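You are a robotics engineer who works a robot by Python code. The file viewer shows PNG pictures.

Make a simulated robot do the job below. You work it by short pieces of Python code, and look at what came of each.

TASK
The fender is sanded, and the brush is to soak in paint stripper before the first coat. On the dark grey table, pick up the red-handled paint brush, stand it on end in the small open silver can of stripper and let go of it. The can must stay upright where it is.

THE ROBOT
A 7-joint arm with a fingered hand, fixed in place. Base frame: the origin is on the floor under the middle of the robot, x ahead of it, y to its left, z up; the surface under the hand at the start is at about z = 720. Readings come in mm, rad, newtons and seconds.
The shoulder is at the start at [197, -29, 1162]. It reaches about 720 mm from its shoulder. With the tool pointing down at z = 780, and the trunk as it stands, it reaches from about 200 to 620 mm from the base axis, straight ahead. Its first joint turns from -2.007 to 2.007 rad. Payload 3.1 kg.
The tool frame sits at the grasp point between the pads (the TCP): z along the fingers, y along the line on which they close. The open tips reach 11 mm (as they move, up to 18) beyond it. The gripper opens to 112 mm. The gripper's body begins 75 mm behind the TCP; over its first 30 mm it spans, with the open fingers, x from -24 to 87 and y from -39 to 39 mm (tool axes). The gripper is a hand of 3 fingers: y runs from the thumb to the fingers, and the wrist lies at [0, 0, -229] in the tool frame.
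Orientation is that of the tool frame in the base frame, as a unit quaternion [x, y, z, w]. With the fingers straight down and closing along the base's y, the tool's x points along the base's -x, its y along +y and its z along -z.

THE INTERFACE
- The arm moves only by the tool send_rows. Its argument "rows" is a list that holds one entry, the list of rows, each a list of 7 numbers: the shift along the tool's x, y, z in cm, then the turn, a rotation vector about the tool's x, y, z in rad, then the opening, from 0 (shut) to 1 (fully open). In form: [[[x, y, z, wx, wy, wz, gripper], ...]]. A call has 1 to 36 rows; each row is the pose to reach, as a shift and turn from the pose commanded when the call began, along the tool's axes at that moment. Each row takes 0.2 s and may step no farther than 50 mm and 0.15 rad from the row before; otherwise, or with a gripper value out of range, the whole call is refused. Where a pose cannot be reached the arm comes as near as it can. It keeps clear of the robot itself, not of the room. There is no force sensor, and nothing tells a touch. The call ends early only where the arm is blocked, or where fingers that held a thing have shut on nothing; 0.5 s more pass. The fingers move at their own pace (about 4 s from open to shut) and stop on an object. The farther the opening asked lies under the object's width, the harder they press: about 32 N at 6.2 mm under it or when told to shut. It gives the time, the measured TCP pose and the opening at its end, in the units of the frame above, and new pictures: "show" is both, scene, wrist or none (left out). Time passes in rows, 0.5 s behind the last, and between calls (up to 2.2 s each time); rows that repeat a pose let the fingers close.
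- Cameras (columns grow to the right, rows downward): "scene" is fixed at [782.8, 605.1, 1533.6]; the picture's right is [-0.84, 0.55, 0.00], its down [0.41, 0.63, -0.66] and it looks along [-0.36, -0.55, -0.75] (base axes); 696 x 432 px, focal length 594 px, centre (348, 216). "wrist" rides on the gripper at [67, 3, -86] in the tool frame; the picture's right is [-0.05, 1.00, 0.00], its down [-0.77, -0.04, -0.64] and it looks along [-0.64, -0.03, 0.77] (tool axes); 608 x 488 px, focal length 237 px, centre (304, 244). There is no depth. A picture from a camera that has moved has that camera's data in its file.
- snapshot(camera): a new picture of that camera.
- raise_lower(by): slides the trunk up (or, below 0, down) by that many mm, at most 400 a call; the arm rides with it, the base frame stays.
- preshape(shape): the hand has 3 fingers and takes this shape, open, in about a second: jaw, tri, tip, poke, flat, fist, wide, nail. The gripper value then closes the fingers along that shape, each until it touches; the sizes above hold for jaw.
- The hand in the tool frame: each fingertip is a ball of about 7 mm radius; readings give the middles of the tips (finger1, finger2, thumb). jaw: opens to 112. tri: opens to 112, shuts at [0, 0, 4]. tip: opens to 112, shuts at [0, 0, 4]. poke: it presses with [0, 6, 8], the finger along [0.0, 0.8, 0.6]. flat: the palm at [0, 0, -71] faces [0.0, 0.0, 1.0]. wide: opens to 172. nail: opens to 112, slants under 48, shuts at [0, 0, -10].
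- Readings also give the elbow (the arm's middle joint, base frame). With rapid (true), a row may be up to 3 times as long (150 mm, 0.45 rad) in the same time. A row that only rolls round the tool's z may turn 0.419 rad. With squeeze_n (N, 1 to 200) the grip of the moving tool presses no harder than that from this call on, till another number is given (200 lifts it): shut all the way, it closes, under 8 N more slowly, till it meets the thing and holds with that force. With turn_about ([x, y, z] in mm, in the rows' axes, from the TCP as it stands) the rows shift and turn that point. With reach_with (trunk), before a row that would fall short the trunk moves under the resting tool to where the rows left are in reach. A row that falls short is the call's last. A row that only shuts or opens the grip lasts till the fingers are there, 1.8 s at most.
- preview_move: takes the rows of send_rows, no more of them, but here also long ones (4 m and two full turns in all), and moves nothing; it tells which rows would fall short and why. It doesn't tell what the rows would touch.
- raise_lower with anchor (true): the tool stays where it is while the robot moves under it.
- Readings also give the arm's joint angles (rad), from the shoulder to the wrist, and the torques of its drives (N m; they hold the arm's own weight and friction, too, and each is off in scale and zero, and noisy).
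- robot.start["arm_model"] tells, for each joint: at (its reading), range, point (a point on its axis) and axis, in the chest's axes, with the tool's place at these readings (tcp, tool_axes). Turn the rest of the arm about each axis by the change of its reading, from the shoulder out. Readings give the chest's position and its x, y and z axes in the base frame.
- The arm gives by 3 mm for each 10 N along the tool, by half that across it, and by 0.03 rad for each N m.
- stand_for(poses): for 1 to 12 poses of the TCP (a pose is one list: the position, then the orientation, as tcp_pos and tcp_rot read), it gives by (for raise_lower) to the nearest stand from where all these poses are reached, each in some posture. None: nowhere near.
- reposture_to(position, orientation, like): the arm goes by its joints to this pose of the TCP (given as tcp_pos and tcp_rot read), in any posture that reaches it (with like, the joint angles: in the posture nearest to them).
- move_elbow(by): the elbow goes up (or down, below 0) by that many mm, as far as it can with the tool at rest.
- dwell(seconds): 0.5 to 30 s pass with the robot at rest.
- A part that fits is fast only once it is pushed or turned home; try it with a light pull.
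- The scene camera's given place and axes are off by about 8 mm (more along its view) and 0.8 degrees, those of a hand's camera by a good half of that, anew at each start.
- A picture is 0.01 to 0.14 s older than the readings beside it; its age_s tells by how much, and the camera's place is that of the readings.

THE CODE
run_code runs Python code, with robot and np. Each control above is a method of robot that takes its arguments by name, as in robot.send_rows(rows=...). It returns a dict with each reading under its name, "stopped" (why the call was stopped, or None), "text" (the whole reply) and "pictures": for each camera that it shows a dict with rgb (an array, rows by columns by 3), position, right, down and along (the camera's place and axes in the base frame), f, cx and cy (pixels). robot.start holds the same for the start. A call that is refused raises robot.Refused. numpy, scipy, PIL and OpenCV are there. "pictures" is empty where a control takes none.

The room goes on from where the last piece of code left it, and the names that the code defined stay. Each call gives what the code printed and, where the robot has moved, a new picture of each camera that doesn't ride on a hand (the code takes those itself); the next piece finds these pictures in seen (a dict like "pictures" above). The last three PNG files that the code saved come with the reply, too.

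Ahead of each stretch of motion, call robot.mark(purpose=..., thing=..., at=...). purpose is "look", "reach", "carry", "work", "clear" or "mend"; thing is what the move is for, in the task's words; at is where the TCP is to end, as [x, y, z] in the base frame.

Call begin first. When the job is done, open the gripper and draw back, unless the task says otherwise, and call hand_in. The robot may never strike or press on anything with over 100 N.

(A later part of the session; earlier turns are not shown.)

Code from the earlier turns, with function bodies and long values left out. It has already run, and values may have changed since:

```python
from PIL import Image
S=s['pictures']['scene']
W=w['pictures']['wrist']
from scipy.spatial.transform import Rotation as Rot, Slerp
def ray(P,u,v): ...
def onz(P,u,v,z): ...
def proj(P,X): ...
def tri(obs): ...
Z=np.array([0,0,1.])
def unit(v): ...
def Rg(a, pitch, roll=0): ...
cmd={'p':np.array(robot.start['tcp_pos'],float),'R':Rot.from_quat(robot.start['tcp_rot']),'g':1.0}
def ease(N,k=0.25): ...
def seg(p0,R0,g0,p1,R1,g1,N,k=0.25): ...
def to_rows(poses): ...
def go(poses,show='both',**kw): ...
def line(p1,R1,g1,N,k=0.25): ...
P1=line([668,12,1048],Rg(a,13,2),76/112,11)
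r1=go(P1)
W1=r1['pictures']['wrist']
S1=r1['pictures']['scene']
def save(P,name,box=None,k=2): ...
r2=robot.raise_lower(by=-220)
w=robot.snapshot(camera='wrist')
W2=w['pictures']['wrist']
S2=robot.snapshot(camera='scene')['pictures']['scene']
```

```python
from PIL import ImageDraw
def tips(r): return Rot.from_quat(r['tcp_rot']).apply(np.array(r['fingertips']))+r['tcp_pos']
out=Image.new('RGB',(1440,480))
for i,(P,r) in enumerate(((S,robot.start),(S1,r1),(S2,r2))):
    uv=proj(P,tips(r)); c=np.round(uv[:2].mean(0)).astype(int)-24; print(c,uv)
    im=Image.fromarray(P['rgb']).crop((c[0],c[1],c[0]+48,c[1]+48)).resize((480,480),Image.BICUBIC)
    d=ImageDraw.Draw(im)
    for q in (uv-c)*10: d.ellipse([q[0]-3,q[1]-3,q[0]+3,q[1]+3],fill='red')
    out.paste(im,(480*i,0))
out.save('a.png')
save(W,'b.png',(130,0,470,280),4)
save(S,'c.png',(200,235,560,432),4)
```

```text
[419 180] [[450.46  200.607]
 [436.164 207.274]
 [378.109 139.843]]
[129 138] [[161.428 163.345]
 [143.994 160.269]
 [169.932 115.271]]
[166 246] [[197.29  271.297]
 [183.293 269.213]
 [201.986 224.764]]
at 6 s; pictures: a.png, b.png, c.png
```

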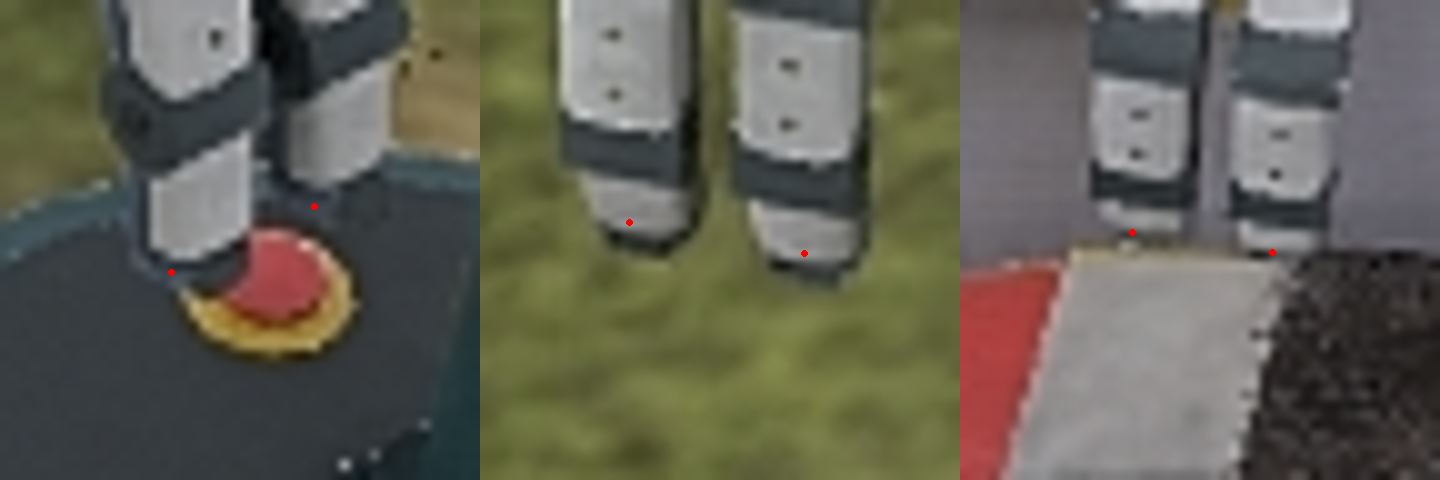

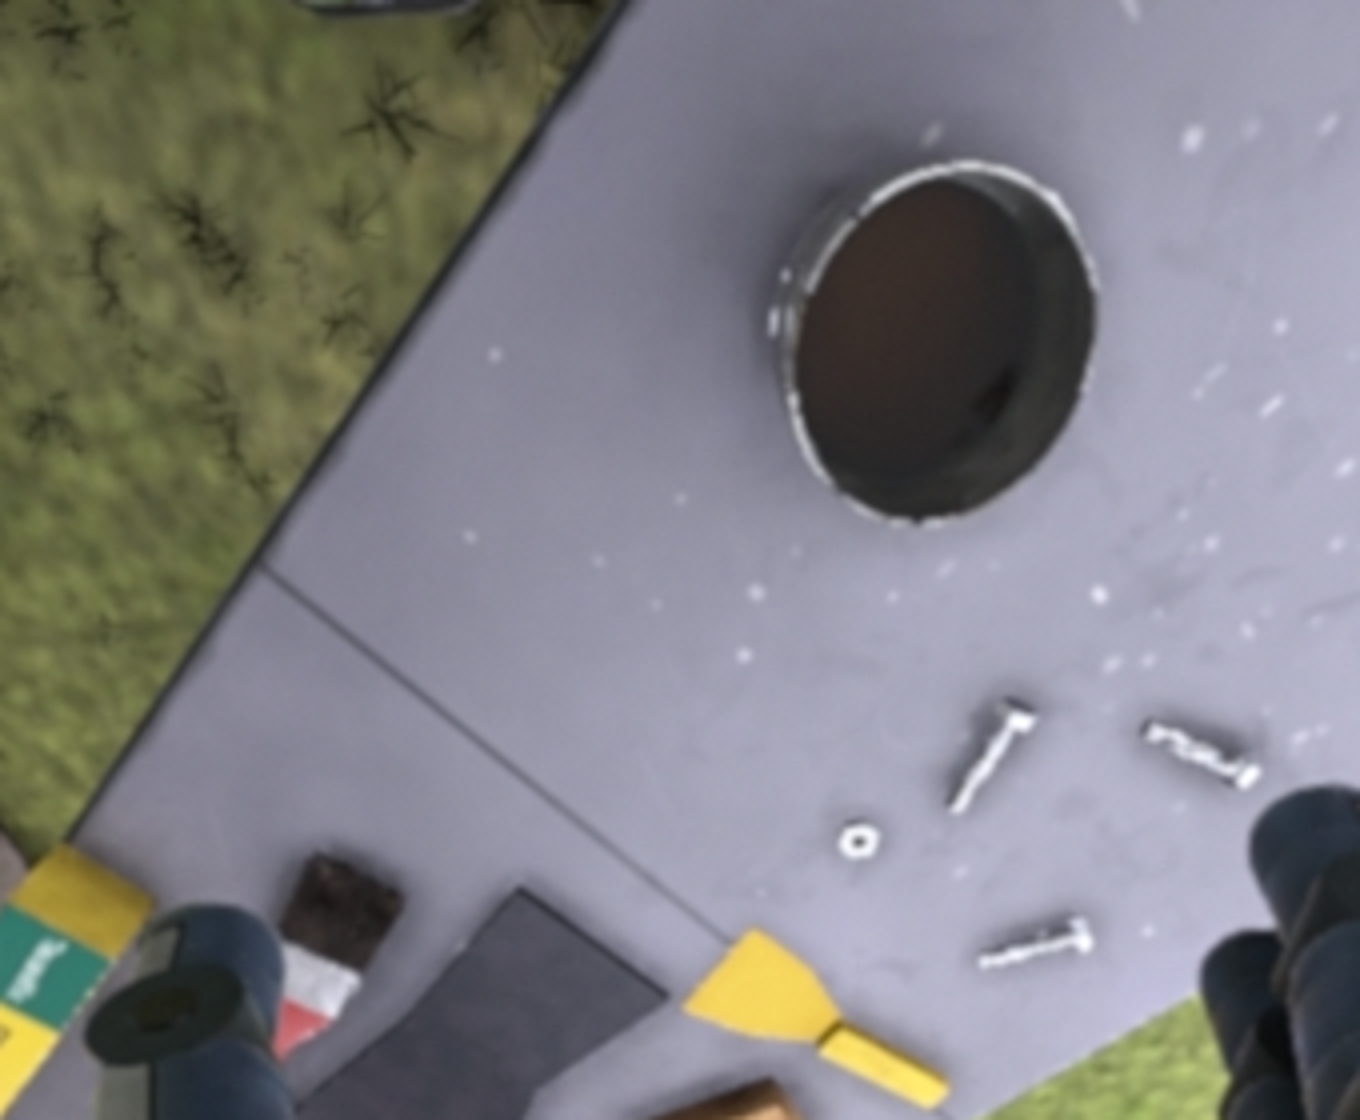

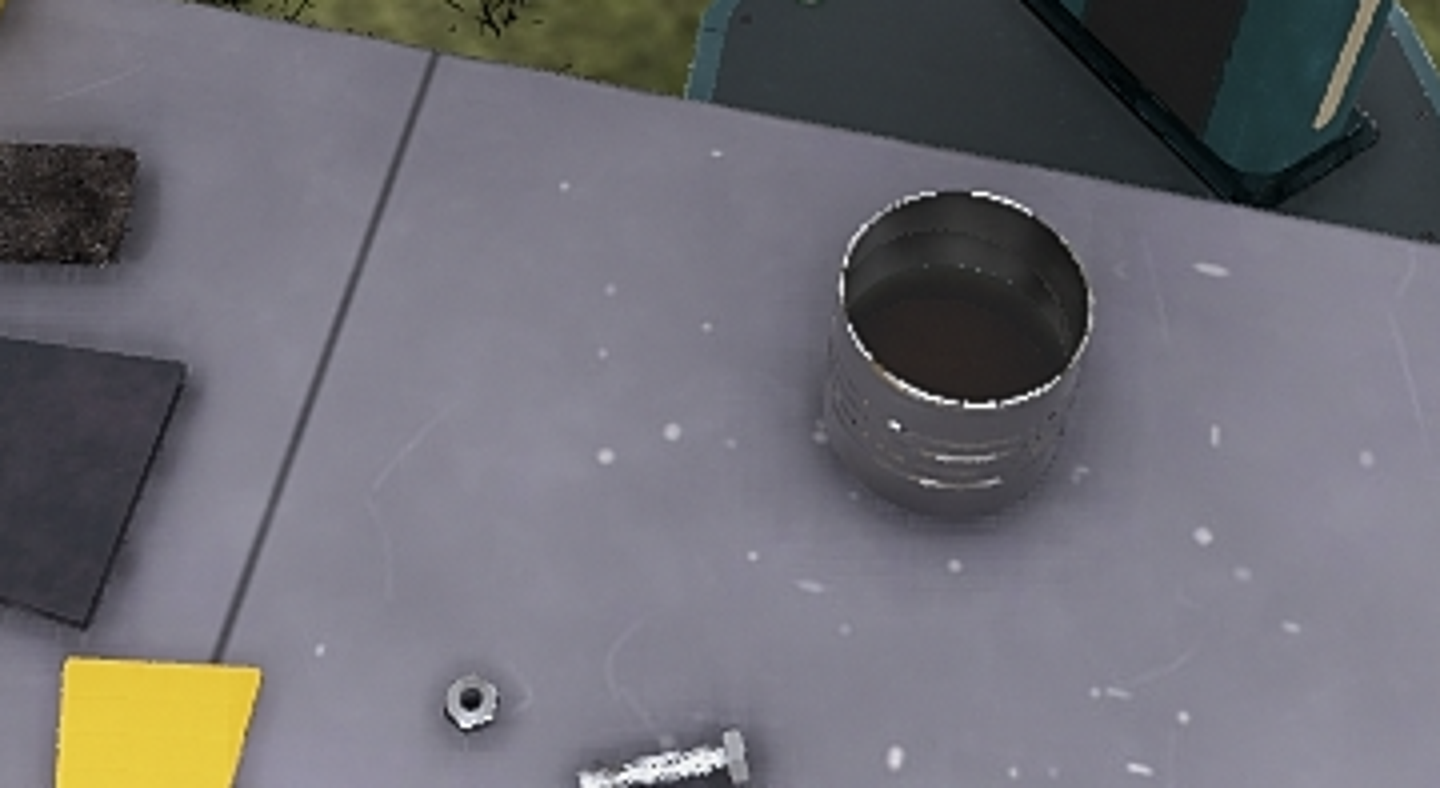

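```python
from scipy.optimize import least_squares
cams={'S':S,'W0':W,'W1':W1,'W2':W2}
def cv(o,k): return lambda u,v:(o[0]+u/k,o[1]+v/k)
w0=cv((130,0),4); sc=cv((200,235),4); w1=cv((190,40),7); w2=cv((130,140),6); sb=cv((80,190),7); h=cv((0,0),2); scan=cv((380,260),8)
T={ # on table
's1':dict(S=sc(716,154),W0=w0(495,354)),'s2':dict(S=sc(564,186),W0=w0(470,537)),'s3':dict(S=sc(610,290),W0=w0(599,560)),
's4':dict(S=sc(707,327),W0=w0(681,498)),'s5':dict(S=sc(602,353),W0=w0(657,604)),'s6':dict(S=sc(672,432),W0=w0(756,592)),
's7':dict(S=sc(605,457),W0=w0(744,656)),'s8':dict(S=sc(753,556),W0=w0(893,597)),'s9':dict(S=sc(895,757),W0=w0(1099,595)),
's10':dict(S=sc(1203,536),W0=w0(1192,138)),'s11':dict(S=sc(1183,717),W0=w0(1281,326)),'s12':dict(S=sc(1139,769),W0=w0(1272,405)),
's13':dict(S=sc(1291,627),W0=w0(1328,124)),'s14':dict(S=sc(320,650),W0=w0(761,891)),
'bb1':dict(S=sb(803,404),W1=w1(396,294),W2=w2(558,217),W0=w0(153,905)),'bb2':dict(S=sb(885,250),W1=w1(130,243),W2=w2(182,177),W0=w0(62,845)),
}
F={'hole':dict(S=sb(167,626),W1=w1(801,867),W2=w2(1110,746)),
'bt1':dict(S=sb(760,272),W1=w1(362,396),W2=w2(497,475),W0=w0(110,961)),'bt2':dict(S=sb(843,117),W1=w1(73,345),W2=w2(43,438),W0=w0(8,906)),
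'bt3':dict(S=sb(589,68),W1=w1(124,700),W2=w2(203,750)),'bt4':dict(S=sb(499,218),W1=w1(373,735),W0=w0(59,1031)),
'fr1':dict(S=sb(674,576),W1=w1(686,384),W2=w2(982,341)),'fr2':dict(S=sb(631,733),W1=w1(916,381),W2=w2(1281,332),W0=w0(330,1021)),
'fb1':dict(S=sb(830,572),W1=w1(675,160),W2=w2(960,112)),'fb2':dict(S=sb(792,735),W1=w1(922,155),W2=w2(1328,98),W0=w0(360,977)),
'gl1':dict(S=sc(185,364),W0=w0(521,890)),'gl2':dict(S=sc(85,624),W0=w0(666,996)),
}
K=[('S',tips(robot.start)[0],(450.46+1.7,200.6-3.6),1.0),('S',tips(robot.start)[1],(436.16+1.9,207.3-3.6),1.0),
('S',tips(r1)[0],(161.4+1.0,163.3-2.2),1.0),('S',tips(r1)[1],(144+1.5,160.3-2.2),1.0),
('S',tips(r2)[0],(197.3+.9,271.3-2.7),1.0),('S',tips(r2)[1],(183.3+1,269.2-2.7),1.0),
('W2',tips(r2)[2],w2(551,597),1.5),('W2',tips(r2)[0],h(842,431),1.5),('W2',tips(r2)[1],h(819,497),1.5)]
rim=[('S',scan(*q)) for q in [(243,370),(252,320),(285,262),(350,208),(415,188),(520,187),(600,213),(742,420),(725,490),(660,568),(590,602),(520,610),(440,601),(370,574),(290,505),(262,460)]]+\
 [('W0',w0(*q)) for q in [(965,164),(900,180),(835,238),(808,288),(790,370),(797,420),(825,475),(885,516),(940,520),(1085,385),(1095,290),(1060,208),(1020,176)]]
def corr(P,x):
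    M=np.column_stack([P['right'],P['down'],P['along']]); M2=M@Rot.from_rotvec(x[3:6]).as_matrix()
    Q=dict(P); Q['position']=P['position']+M@x[:3]; Q['right'],Q['down'],Q['along']=M2.T; return Q
def BA():
    wn=[k for k in cams if k!='S']
    def unpack(x):
        C={'S':corr(S,x[:6])}
        for i,k in enumerate(wn): C[k]=corr(corr(cams[k],x[6:12]),x[17+6*i:23+6*i])
        i=17+6*len(wn);X={}
        for k in T: X[k]=np.array([x[i],x[i+1],x[12]]);i+=2
        for k in F: X[k]=x[i:i+3];i+=3
        return C,X
    def res(x):
        C,X=unpack(x);r=[x[:3]/[5,5,9],x[3:6]/.009,x[6:9]/3,x[9:12]/.005]
        for i in range(len(wn)): r+=[x[17+6*i:20+6*i]/.5,x[20+6*i:23+6*i]/.0015]
        for k,o in {**T,**F}.items():
            for c,uv in o.items(): r.append((proj(C[c],X[k])-uv)/(0.3 if k[0]=='s' or k=='hole' else 0.6))
        for c,P,uv,sg in K: r.append((proj(C[c],P)-uv)/sg)
        r.append(np.array([np.linalg.norm(onz(C[c],*uv,x[15])[:2]-x[13:15])-x[16] for c,uv in rim])/.7)
        return np.concatenate(r)
    x0=np.r_[np.zeros(12),725,421,298,812,45,np.zeros(6*len(wn))]
    for k,o in T.items(): x0=np.r_[x0,tri([(cams[c],*uv) for c,uv in o.items()])[0][:2]]
    for k,o in F.items(): x0=np.r_[x0,tri([(cams[c],*uv) for c,uv in o.items()])[0]]
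    s=least_squares(res,x0,x_scale='jac',loss='soft_l1'); sd=np.sqrt(np.diag(np.linalg.inv(s.jac.T@s.jac)))
    print('rms',np.sqrt(np.mean(s.fun**2)),'max',np.abs(s.fun).max());print(s.x[:17]);print(sd[:17])
    return (*unpack(s.x),s.x)
C,X,xb=BA()
for k in F: print(k,X[k])
for c,P,uv,sg in K: print(c,proj(C[c],P)-uv)
```

```text
rms 0.5710970101553468 max 2.7721703872634325
[ -2.293  -3.13   -0.09   -0.01    0.001   0.005  -8.317  -1.13    0.193
   0.002   0.008   0.001 719.442 422.913 295.556 804.312  44.454]
[2.27  2.198 1.859 0.003 0.003 0.002 0.92  0.794 0.952 0.003 0.003 0.003
 1.347 0.919 0.833 1.157 0.185]
hole [812.53  -82.262 733.616]
bt1 [659.825 -73.246 770.638]
bt2 [ 622.371 -106.951  771.405]
bt3 [ 668.448 -157.109  771.267]
bt4 [ 705.729 -122.338  771.   ]
fr1 [707.385 -32.446 732.962]
fr2 [733.806   4.177 734.799]
fb1 [675.847 -10.481 733.645]
fb2 [702.986  27.778 735.316]
gl1 [656.775 121.125 727.466]
gl2 [735.26  193.116 722.734]
S [-0.327 -0.299]
S [-0.474 -0.227]
S [-0.126 -0.341]
S [-0.703 -0.318]
S [ 0.475 -0.563]
S [ 0.375 -0.459]
W2 [1.631 0.697]
W2 [-0.745 -2.427]
W2 [ 0.506 -0.431]
at 6 s; pictures: none, as the robot has not moved
```

```python
import cv2
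fr=(X['fr1']+X['fr2'])/2; fb=(X['fb1']+X['fb2'])/2
a=unit((fb-X['hole'])*[1,1,0]); n=np.cross(a,Z); print(a,n,fr,fb)
def rect(P,o,ea,en,ra=(-140,110),rn=(-45,45),k=5):
    A,N=np.meshgrid(np.arange(ra[0]*k,ra[1]*k)/k,np.arange(rn[0]*k,rn[1]*k)/k)
    uv=(proj(P,o+A[...,None]*ea+N[...,None]*en)-.5).astype(np.float32)
    im=cv2.remap(P['rgb'],uv[...,0],uv[...,1],cv2.INTER_CUBIC)
    for x in range(ra[0],ra[1],10):
        for y in range(-40,41,10): cv2.circle(im,((x-ra[0])*k,(y-rn[0])*k),2 if (x==0 or y==0) else 1,(0,255,0),-1)
    return im
o=fr*[1,1,0]+[0,0,730]
Image.fromarray(np.vstack([rect(C[c],o,a,n) for c in ('S','W1','W2')])).save('a.png')
```

```text
[-0.804  0.594  0.   ] [ 0.594  0.804 -0.   ] [720.595 -14.134 733.881] [689.416   8.648 734.48 ]
at 6 s; pictures: a.png
```

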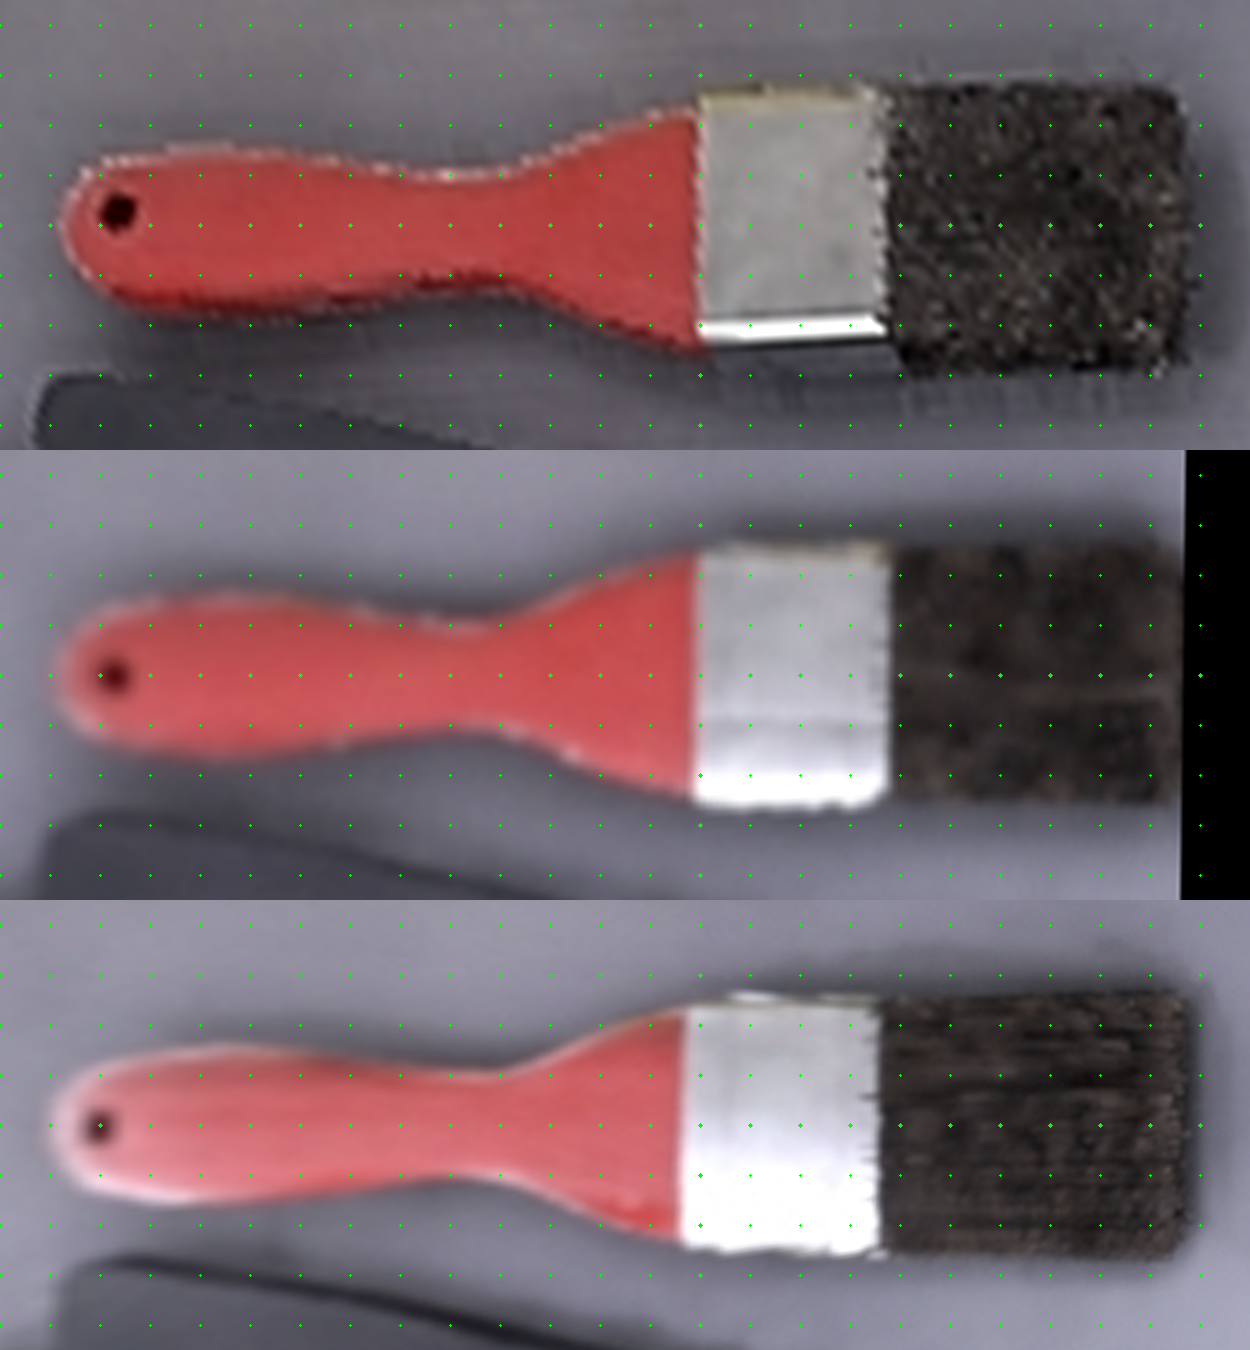

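```python
R1=Rg(a,11.5,1.8)
g1=fr*[1,1,0]+a*22+[0,0,732.6]; g1[:2]-=R1.apply([0,0,3.5])[:2]
print(g1)
P2=line(g1+[0,0.8,-0.3],R1,68/112,8,0.35)
print(robot.preview_move(rows=[to_rows(P2)])['text'])
print(robot.preview_move(rows=[to_rows(P2+[(g1+a*135,R1,.5),(g1+a*(135-68),Rg(a,0,0),.5)])])['text'])
print(w['text'])
```

```text
[702.272  -0.738 732.6  ]
every row is in reach
fingertips at the last pose, as now bent (base frame): [[723.0, 41.0, 729.0], [738.0, 30.0, 733.0], [676.0, -37.0, 729.0]]
every row is in reach
fingertips at the last pose, as now bent (base frame): [[668.0, 81.0, 730.0], [684.0, 69.0, 730.0], [622.0, 2.0, 731.0]]
taken
at 6 s; pictures: scene
```

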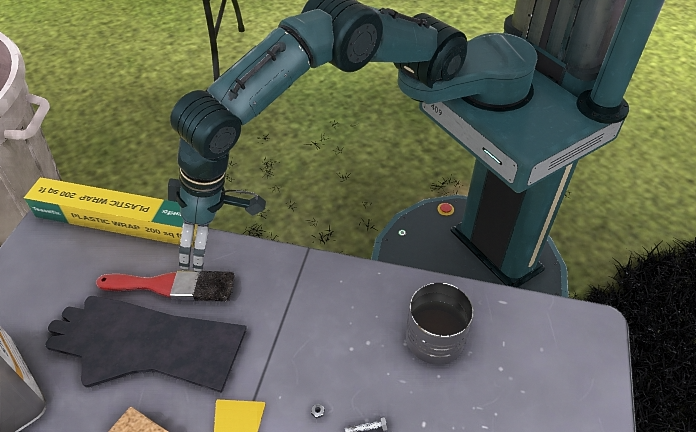

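```python
robot.mark(purpose='reach',thing='red-handled paint brush (its ferrule)',at=[float(v) for v in g1])
r3=go(P2)
W3=r3['pictures']['wrist'];S3=r3['pictures']['scene']
print(tips(r3))
save(W3,'a.png'); save(S3,'b.png',(80,220,280,340),7)
```

```text
t: 8.2
tcp_pos: [702.9, -0.5, 734.4]
tcp_rot: [0.311, 0.945, -0.017, 0.101]
grip_width: 67.7
shape: jaw
fingertips: [[10.1, 40.8, 4.1], [-10.2, 41.4, 3.8], [-0.2, -41.9, 3.5]]
joint angles: [0.113, -0.192, 1.286, 0.585, -0.124, 1.094, -0.808]
joint torques: [0.26, -0.54, -12.26, -2.36, -0.07, -0.09, 0.12]
elbow: [431.1, 3.9, 994.8]
joints allow a turn about the tool's z of: [3.84, -2.094]
trunk travel left (down, up): [-539.0, 451.0]
chest position: [3.8, 0.4, 962.3]
chest axes: [[1.0, 0.0, -0.0025], [0.0, 1.0, -0.0011], [0.0025, 0.0011, 1.0]]
err [ 0.628 -0.562  2.1  ] [-0.002 -0.001  0.003]
[[719.815  37.897 729.604]
 [736.075  26.55  734.005]
 [678.922 -34.722 729.728]]
at 8 s; pictures: scene, a.png, b.png
```

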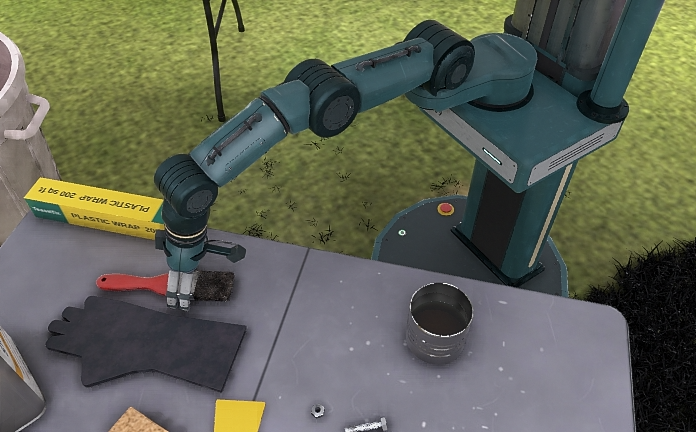

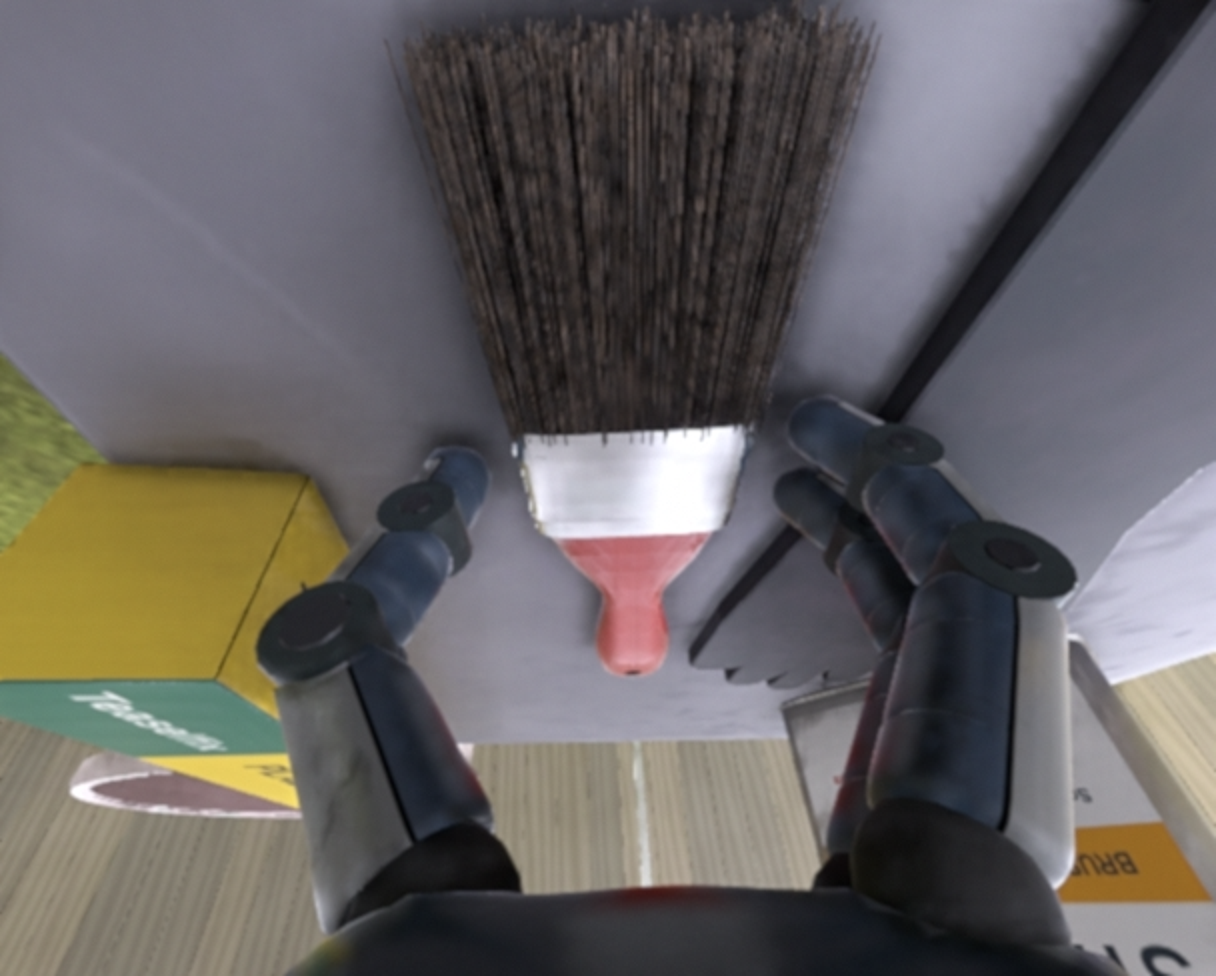

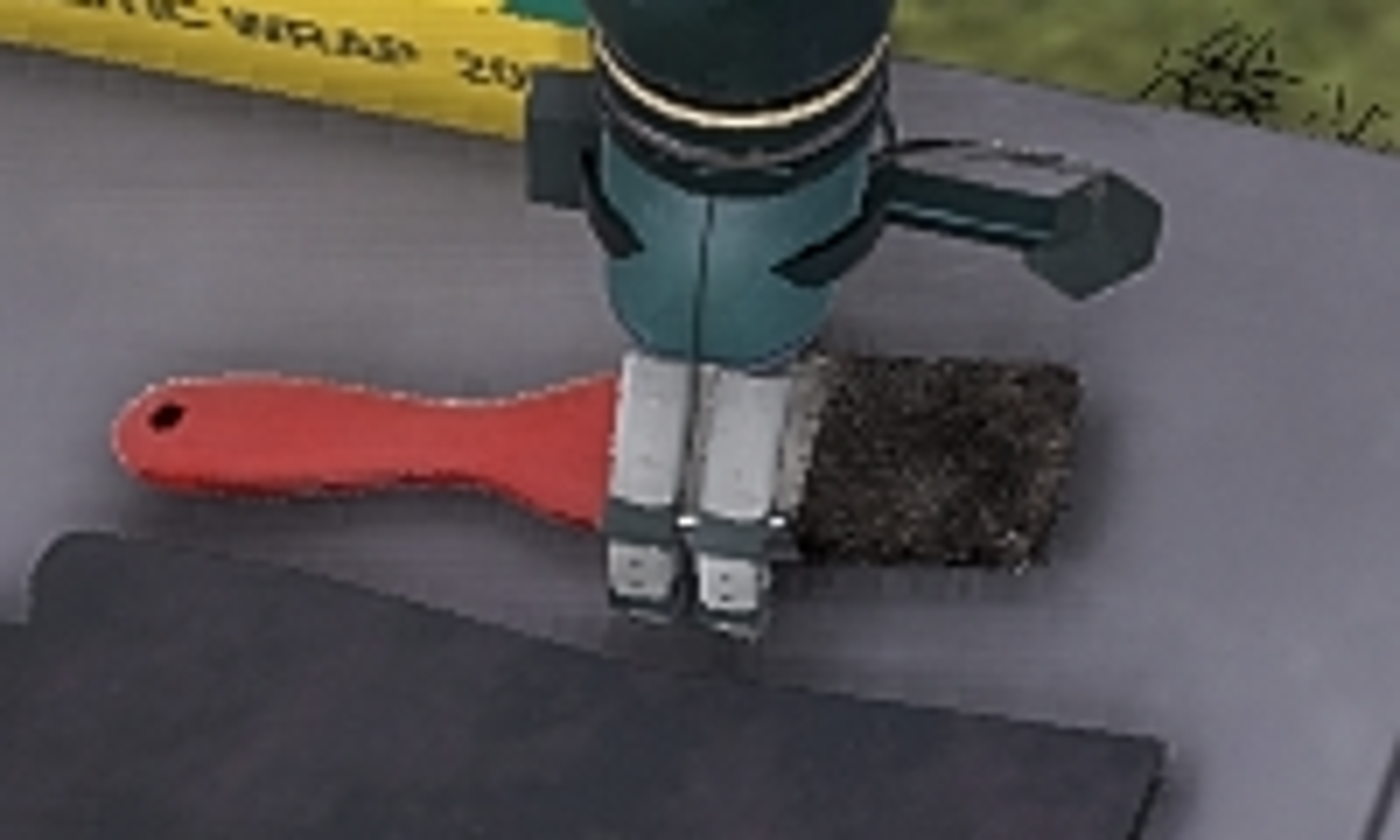

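```python
cams['W3']=W3
T['bb1']['W3']=h(309,474);T['bb2']['W3']=h(81,464)
F['bt1']['W3']=h(217,679);F['hole']['W3']=h(632.5,672);F['fr1']['W3']=h(545,539);F['fr2']['W3']=h(720,531);F['fb1']['W3']=h(521,435);F['fb2']['W3']=h(746,425)
C,X,xb=BA()
for k in F: print(k,X[k],{c:proj(C[c],X[k])-uv for c,uv in F[k].items() if c=='W3'})
for k in ('bb1','bb2'): print(k,X[k],{c:proj(C[c],X[k])-uv for c,uv in T[k].items()})
print(xb[17:41].reshape(-1,6))
print(proj(C['W3'],tips(r3))*2)
for r,P in ((robot.start,W),(r1,W1),(r2,W2),(r3,W3)): print(Rot.from_quat(r['tcp_rot']).inv().apply(P['position']-r['tcp_pos']))
```

```text
rms 0.6283087863132109 max 2.7783821158125006
[ -2.853  -2.923  -0.156  -0.01    0.002   0.005  -7.992  -0.812   0.158
   0.003   0.007   0.002 719.723 422.909 295.728 804.637  44.446]
[2.273 2.172 1.724 0.003 0.003 0.002 0.768 0.669 0.932 0.002 0.003 0.002
 1.07  0.904 0.832 1.007 0.176]
hole [812.405 -82.222 733.268] {'W3': array([-0.164,  0.072])}
bt1 [659.797 -73.313 770.432] {'W3': array([-0.087, -0.027])}
bt2 [ 622.134 -106.871  771.446] {}
bt3 [ 668.178 -157.105  771.206] {}
bt4 [ 705.467 -122.317  770.993] {}
fr1 [706.437 -32.453 734.03 ] {'W3': array([ 0.297, -0.087])}
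fr2 [733.681   4.36  734.802] {'W3': array([-0.065,  0.021])}
fb1 [676.308 -10.136 733.195] {'W3': array([-0.597, -0.   ])}
fb2 [702.751  27.102 734.971] {'W3': array([ 0.722, -0.244])}
gl1 [656.594 121.206 727.544] {}
gl2 [735.09  193.147 722.746] {}
bb1 [659.306 -72.236 719.723] {'S': array([-0.009,  0.06 ]), 'W1': array([-0.638, -0.72 ]), 'W2': array([0.364, 0.025]), 'W0': array([ 1.667, -0.975]), 'W3': array([-0.101,  1.005])}
bb2 [ 621.778 -107.362  719.723] {'S': array([-0.364, -0.069]), 'W1': array([-0.365, -0.129]), 'W2': array([-0.759, -0.157]), 'W0': array([-0.   , -0.548]), 'W3': array([ 0.588, -0.148])}
[[-0.146  0.016 -0.081  0.001  0.001  0.   ]
 [ 0.104 -0.094  0.128  0.     0.     0.   ]
 [-0.294 -0.119 -0.11  -0.    -0.001 -0.   ]
 [ 0.237  0.181  0.068 -0.001  0.001  0.   ]]
[[821.735 426.769]
 [804.578 498.068]
 [456.578 479.925]]
[ 66.535   3.433 -85.235]
[ 67.089   3.377 -86.718]
[ 66.923   4.3   -86.025]
[ 66.983   4.034 -84.439]
at 8 s; pictures: none, as the robot has not moved
```

```python
r4=go([(cmd['p'],cmd['R'],0.0)],squeeze_n=10)
W4=r4['pictures']['wrist'];S4=r4['pictures']['scene']
print(tips(r4))
save(W4,'a.png'); save(S4,'b.png',(80,220,280,340),7)
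```

```text
t: 10.5
tcp_pos: [703.0, -0.6, 734.6]
tcp_rot: [0.311, 0.945, -0.018, 0.102]
grip_width: 45.4
shape: jaw
fingertips: [[10.4, 22.6, 3.5], [-9.9, 22.5, 4.9], [-0.2, -37.8, 2.4]]
joint angles: [0.115, -0.194, 1.286, 0.586, -0.124, 1.093, -0.808]
joint torques: [-0.38, -0.14, -12.0, -2.67, 0.02, -0.03, 0.07]
elbow: [434.0, 3.0, 994.2]
joints allow a turn about the tool's z of: [3.84, -2.094]
trunk travel left (down, up): [-539.0, 451.0]
chest position: [3.7, 0.4, 962.3]
chest axes: [[1.0, 0.0, -0.0024], [0.0, 1.0, -0.001], [0.0024, 0.001, 1.0]]
err [ 0.728 -0.662  2.3  ] [-0.004 -0.003  0.003]
[[708.823  23.347 729.719]
 [724.971  11.278 732.485]
 [681.246 -31.417 731.181]]
at 11 s; pictures: scene, a.png, b.png
```

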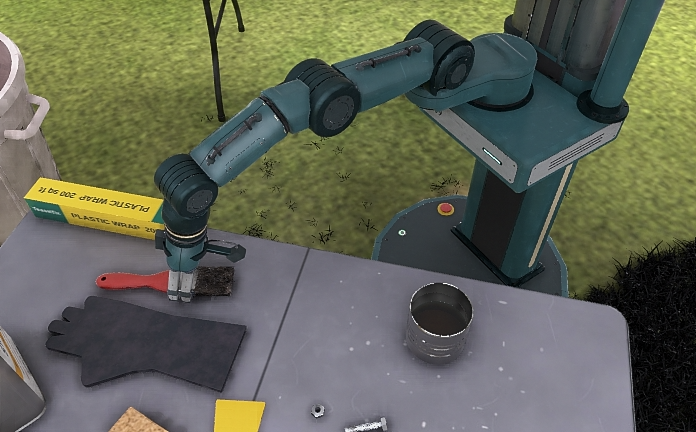

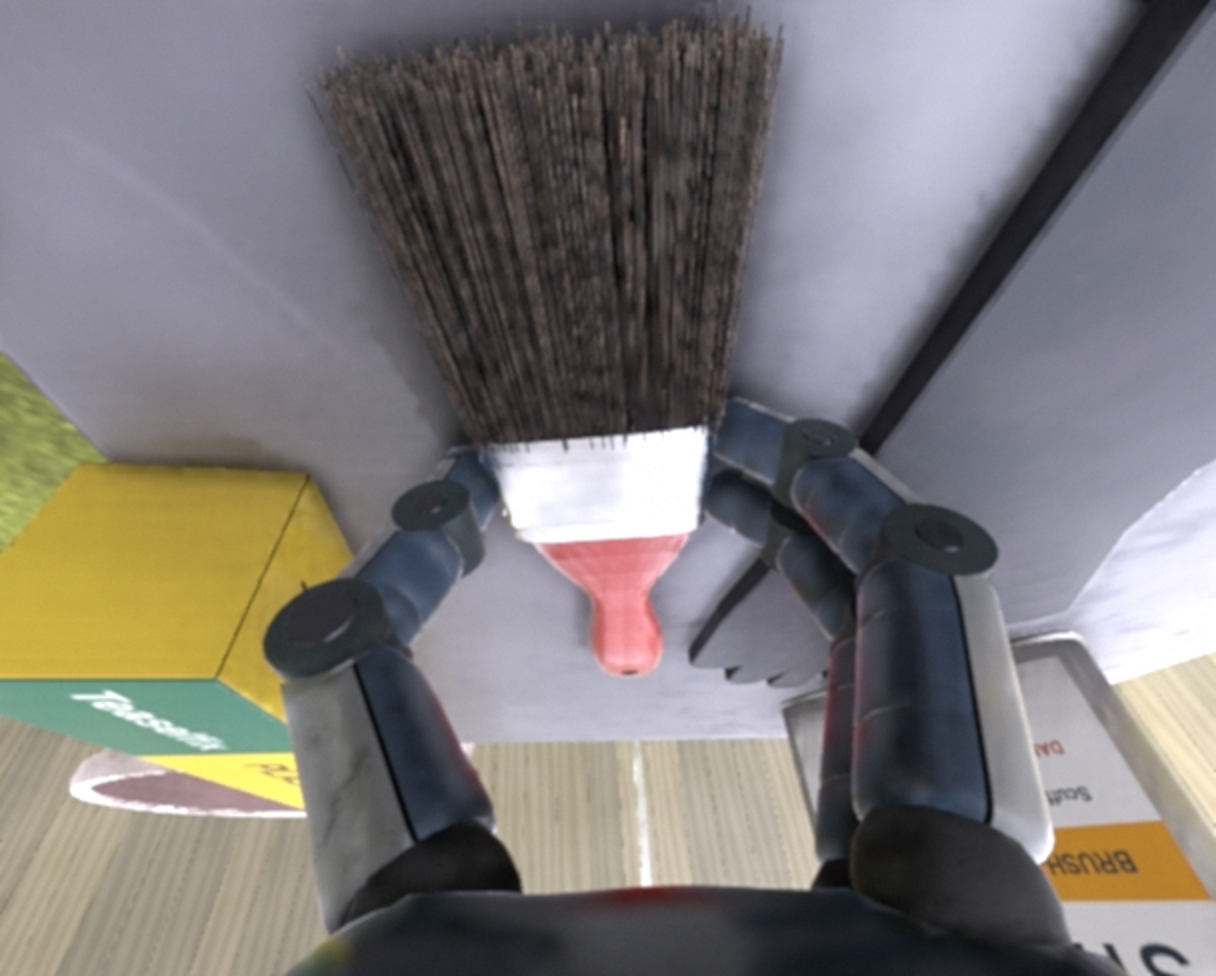

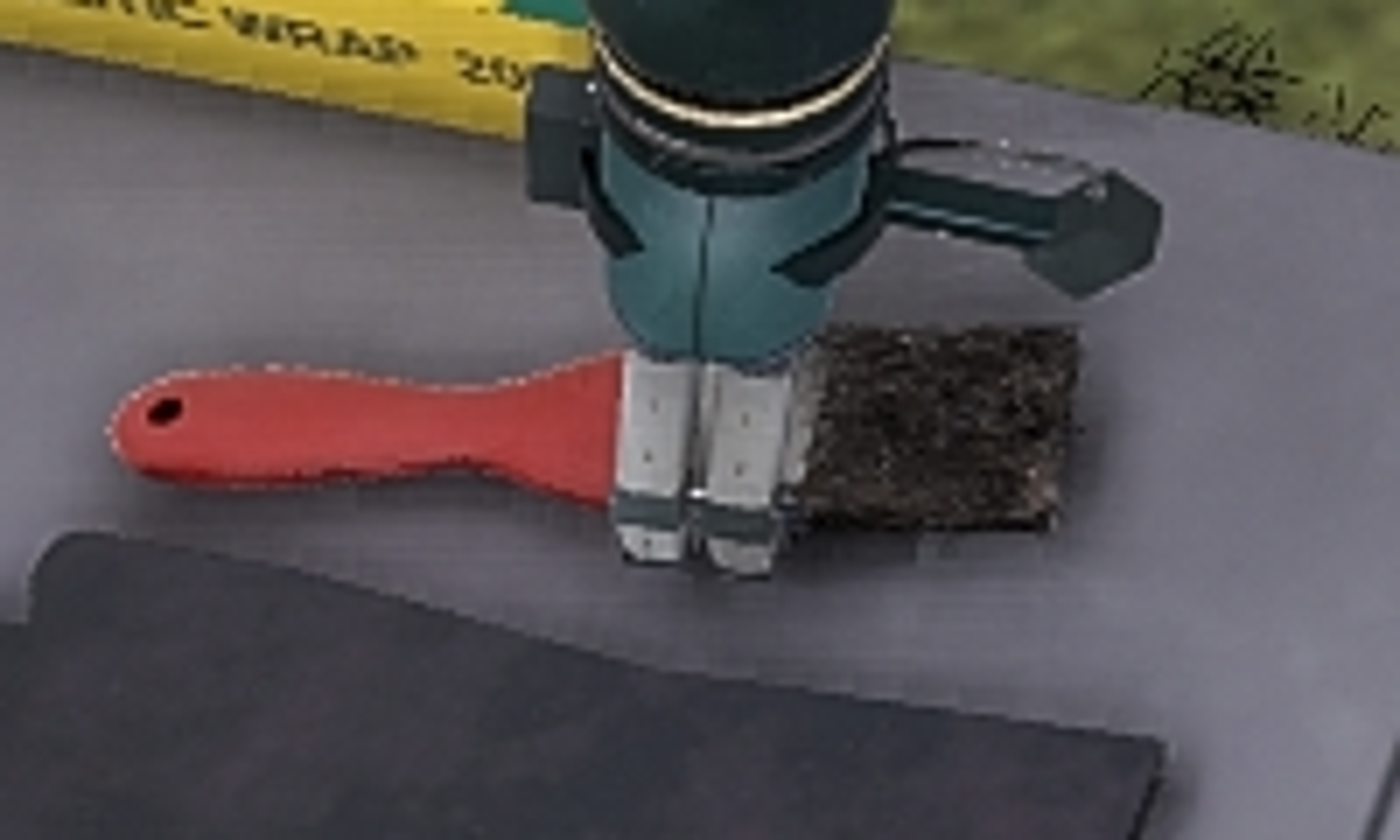

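```python
p_end=cmd['p']+a*140+n*8
P3=line(p_end,cmd['R'],0.0,9,0.35)
ss=ease(9,0.35)
P3=[(p+Z*5*np.sin(np.pi*s)**0.7 if s<0.9999 else p,R,0.0) for (p,R,g),s in zip(P3,ss)]
robot.mark(purpose='carry',thing='red-handled paint brush (nearer, as its handle is out of reach)',at=[float(v) for v in p_end])
r5=go(P3)
W5=r5['pictures']['wrist'];S5=r5['pictures']['scene']
print(tips(r5))
save(W5,'a.png'); save(S5,'b.png',(160,220,360,340),7)
```

```text
t: 12.7
tcp_pos: [595.3, 89.7, 734.0]
tcp_rot: [0.311, 0.945, -0.018, 0.102]
grip_width: 45.6
shape: jaw
fingertips: [[10.4, 22.6, 3.5], [-10.2, 21.8, 4.3], [-0.2, -37.8, 2.4]]
joint angles: [0.34, -0.754, 0.871, 1.44, -0.251, 0.712, -0.34]
joint torques: [-0.64, 0.31, -9.84, -2.29, 0.1, 0.03, 0.03]
elbow: [379.8, 33.1, 1087.2]
joints allow a turn about the tool's z of: [3.316, -2.618]
trunk travel left (down, up): [-539.0, 451.0]
chest position: [3.2, 0.5, 962.7]
chest axes: [[1.0, 0.0, -0.0019], [0.0, 1.0, -0.0012], [0.0019, 0.0012, 1.0]]
err [0.899 0.039 1.7  ] [-0.004 -0.003  0.003]
[[601.123 113.647 729.119]
 [616.984 100.897 732.513]
 [573.546  58.883 730.581]]
at 13 s; pictures: scene, a.png, b.png
```

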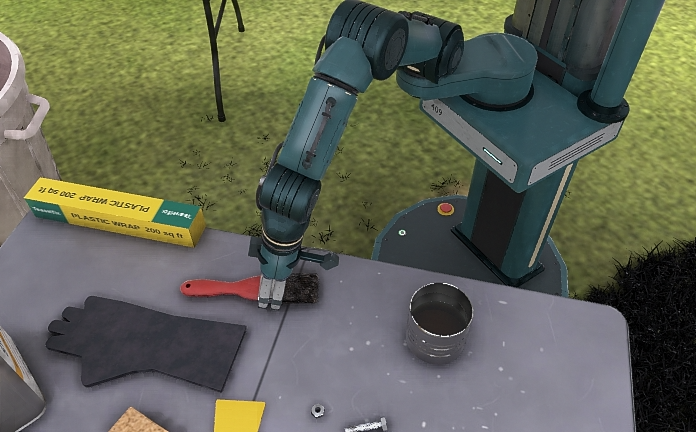

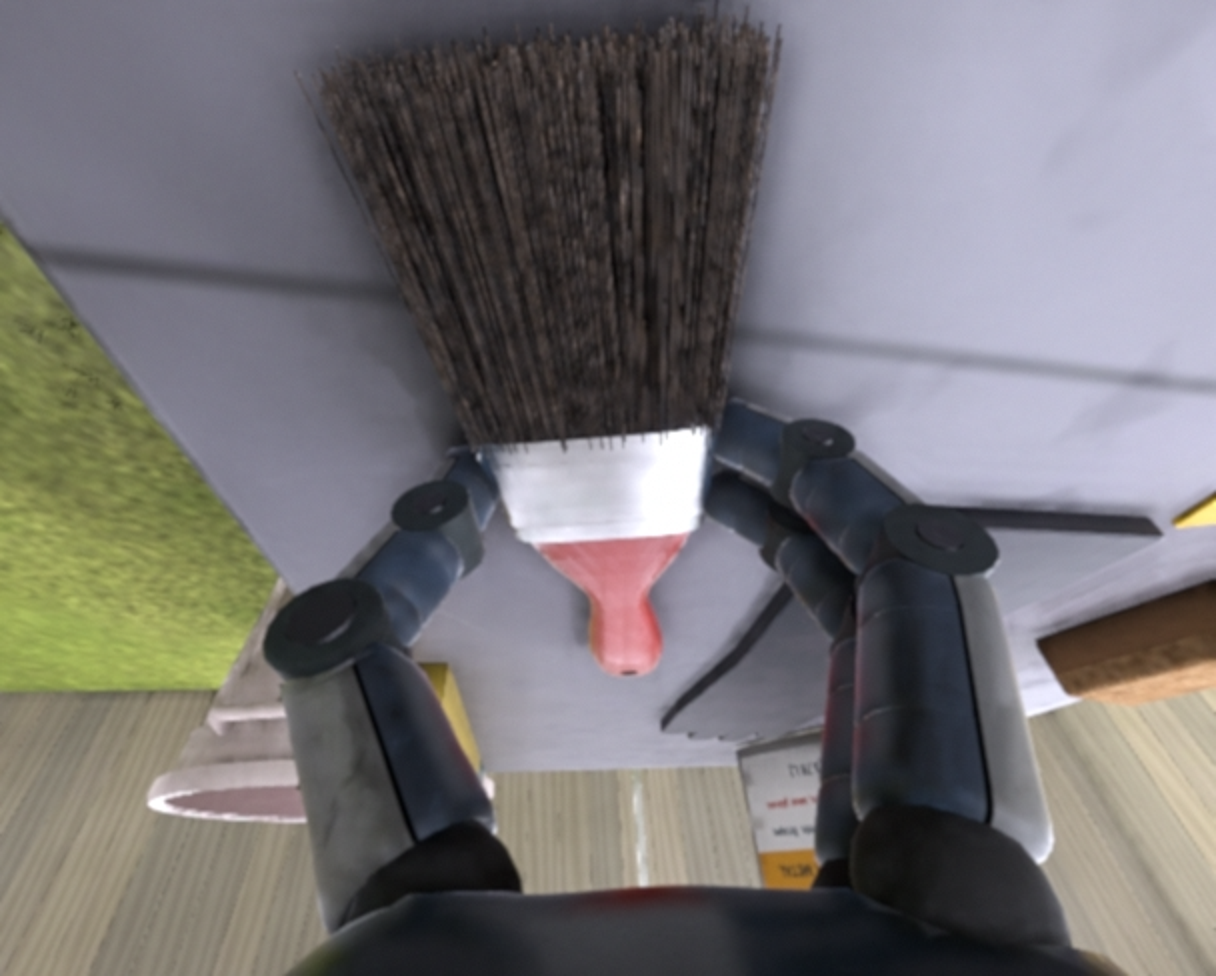

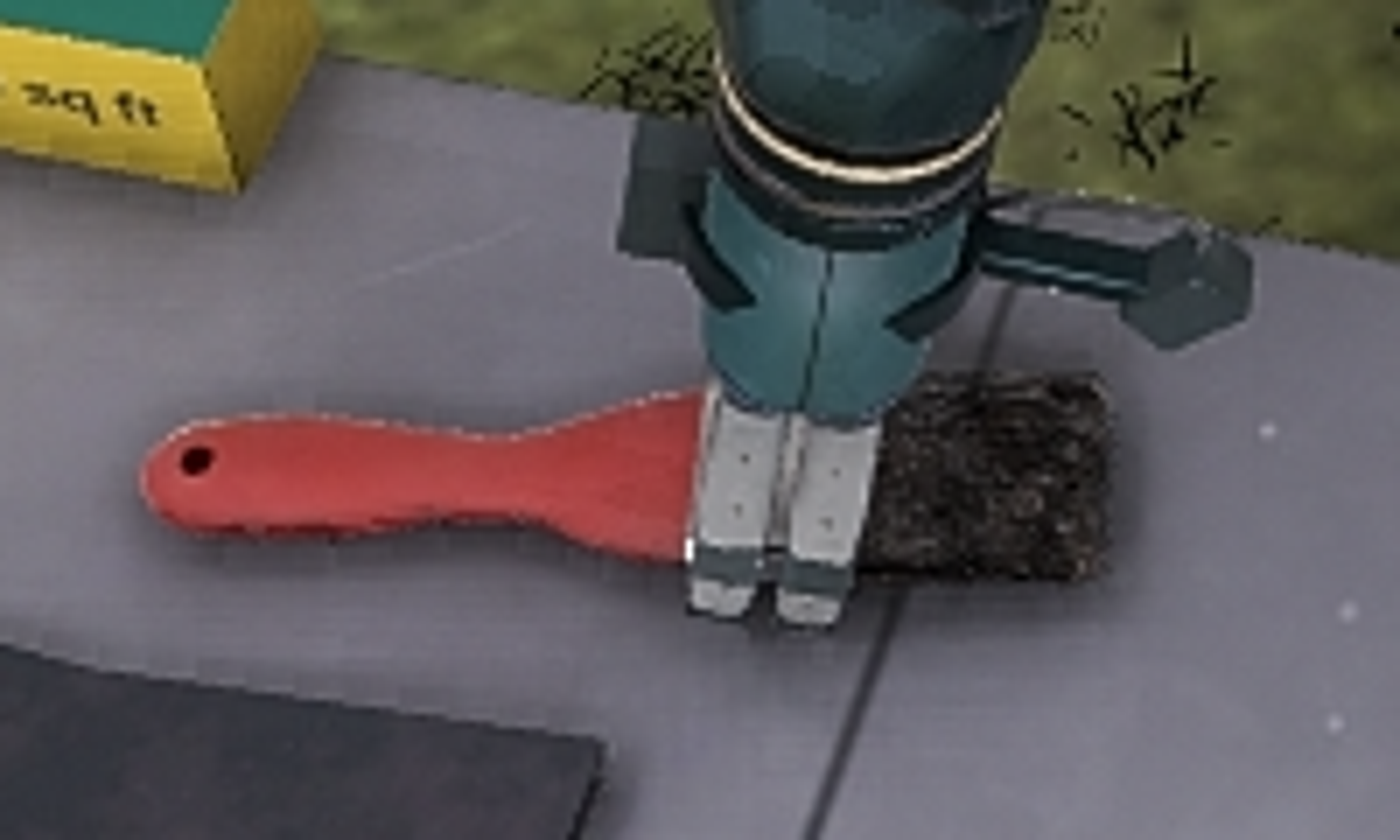

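```python
robot.mark(purpose='reach',thing='red-handled paint brush (its handle)',at=[646,43,731])
r6=go([(cmd['p'],cmd['R'],66/112)])
W6=r6['pictures']['wrist'];S6=r6['pictures']['scene']
def cw(P): return corr(P,xb[6:12])
def cs(P): return corr(P,xb[:6])
o2=o+a*140+n*3
Image.fromarray(np.vstack([rect(cs(S6),o2,a,n),rect(cw(W6),o2,a,n)])).save('b.png')
save(W6,'a.png')
```

```text
t: 14.0
tcp_pos: [595.5, 89.6, 734.0]
tcp_rot: [0.311, 0.945, -0.018, 0.102]
grip_width: 66.1
shape: jaw
fingertips: [[9.9, 39.4, 5.6], [-9.9, 40.2, 5.5], [-1.1, -41.2, 2.9]]
joint angles: [0.34, -0.752, 0.871, 1.44, -0.25, 0.712, -0.342]
joint torques: [-0.23, -0.1, -10.17, -2.05, -0.01, 0.01, 0.06]
elbow: [379.8, 33.1, 1087.2]
joints allow a turn about the tool's z of: [3.316, -2.618]
trunk travel left (down, up): [-539.0, 451.0]
chest position: [3.3, 0.6, 962.7]
chest axes: [[1.0, 0.0, -0.002], [0.0, 1.0, -0.0012], [0.002, 0.0012, 1.0]]
err [ 1.099 -0.061  1.7  ] [-0.004 -0.003  0.003]
at 14 s; pictures: scene, b.png, a.png
```

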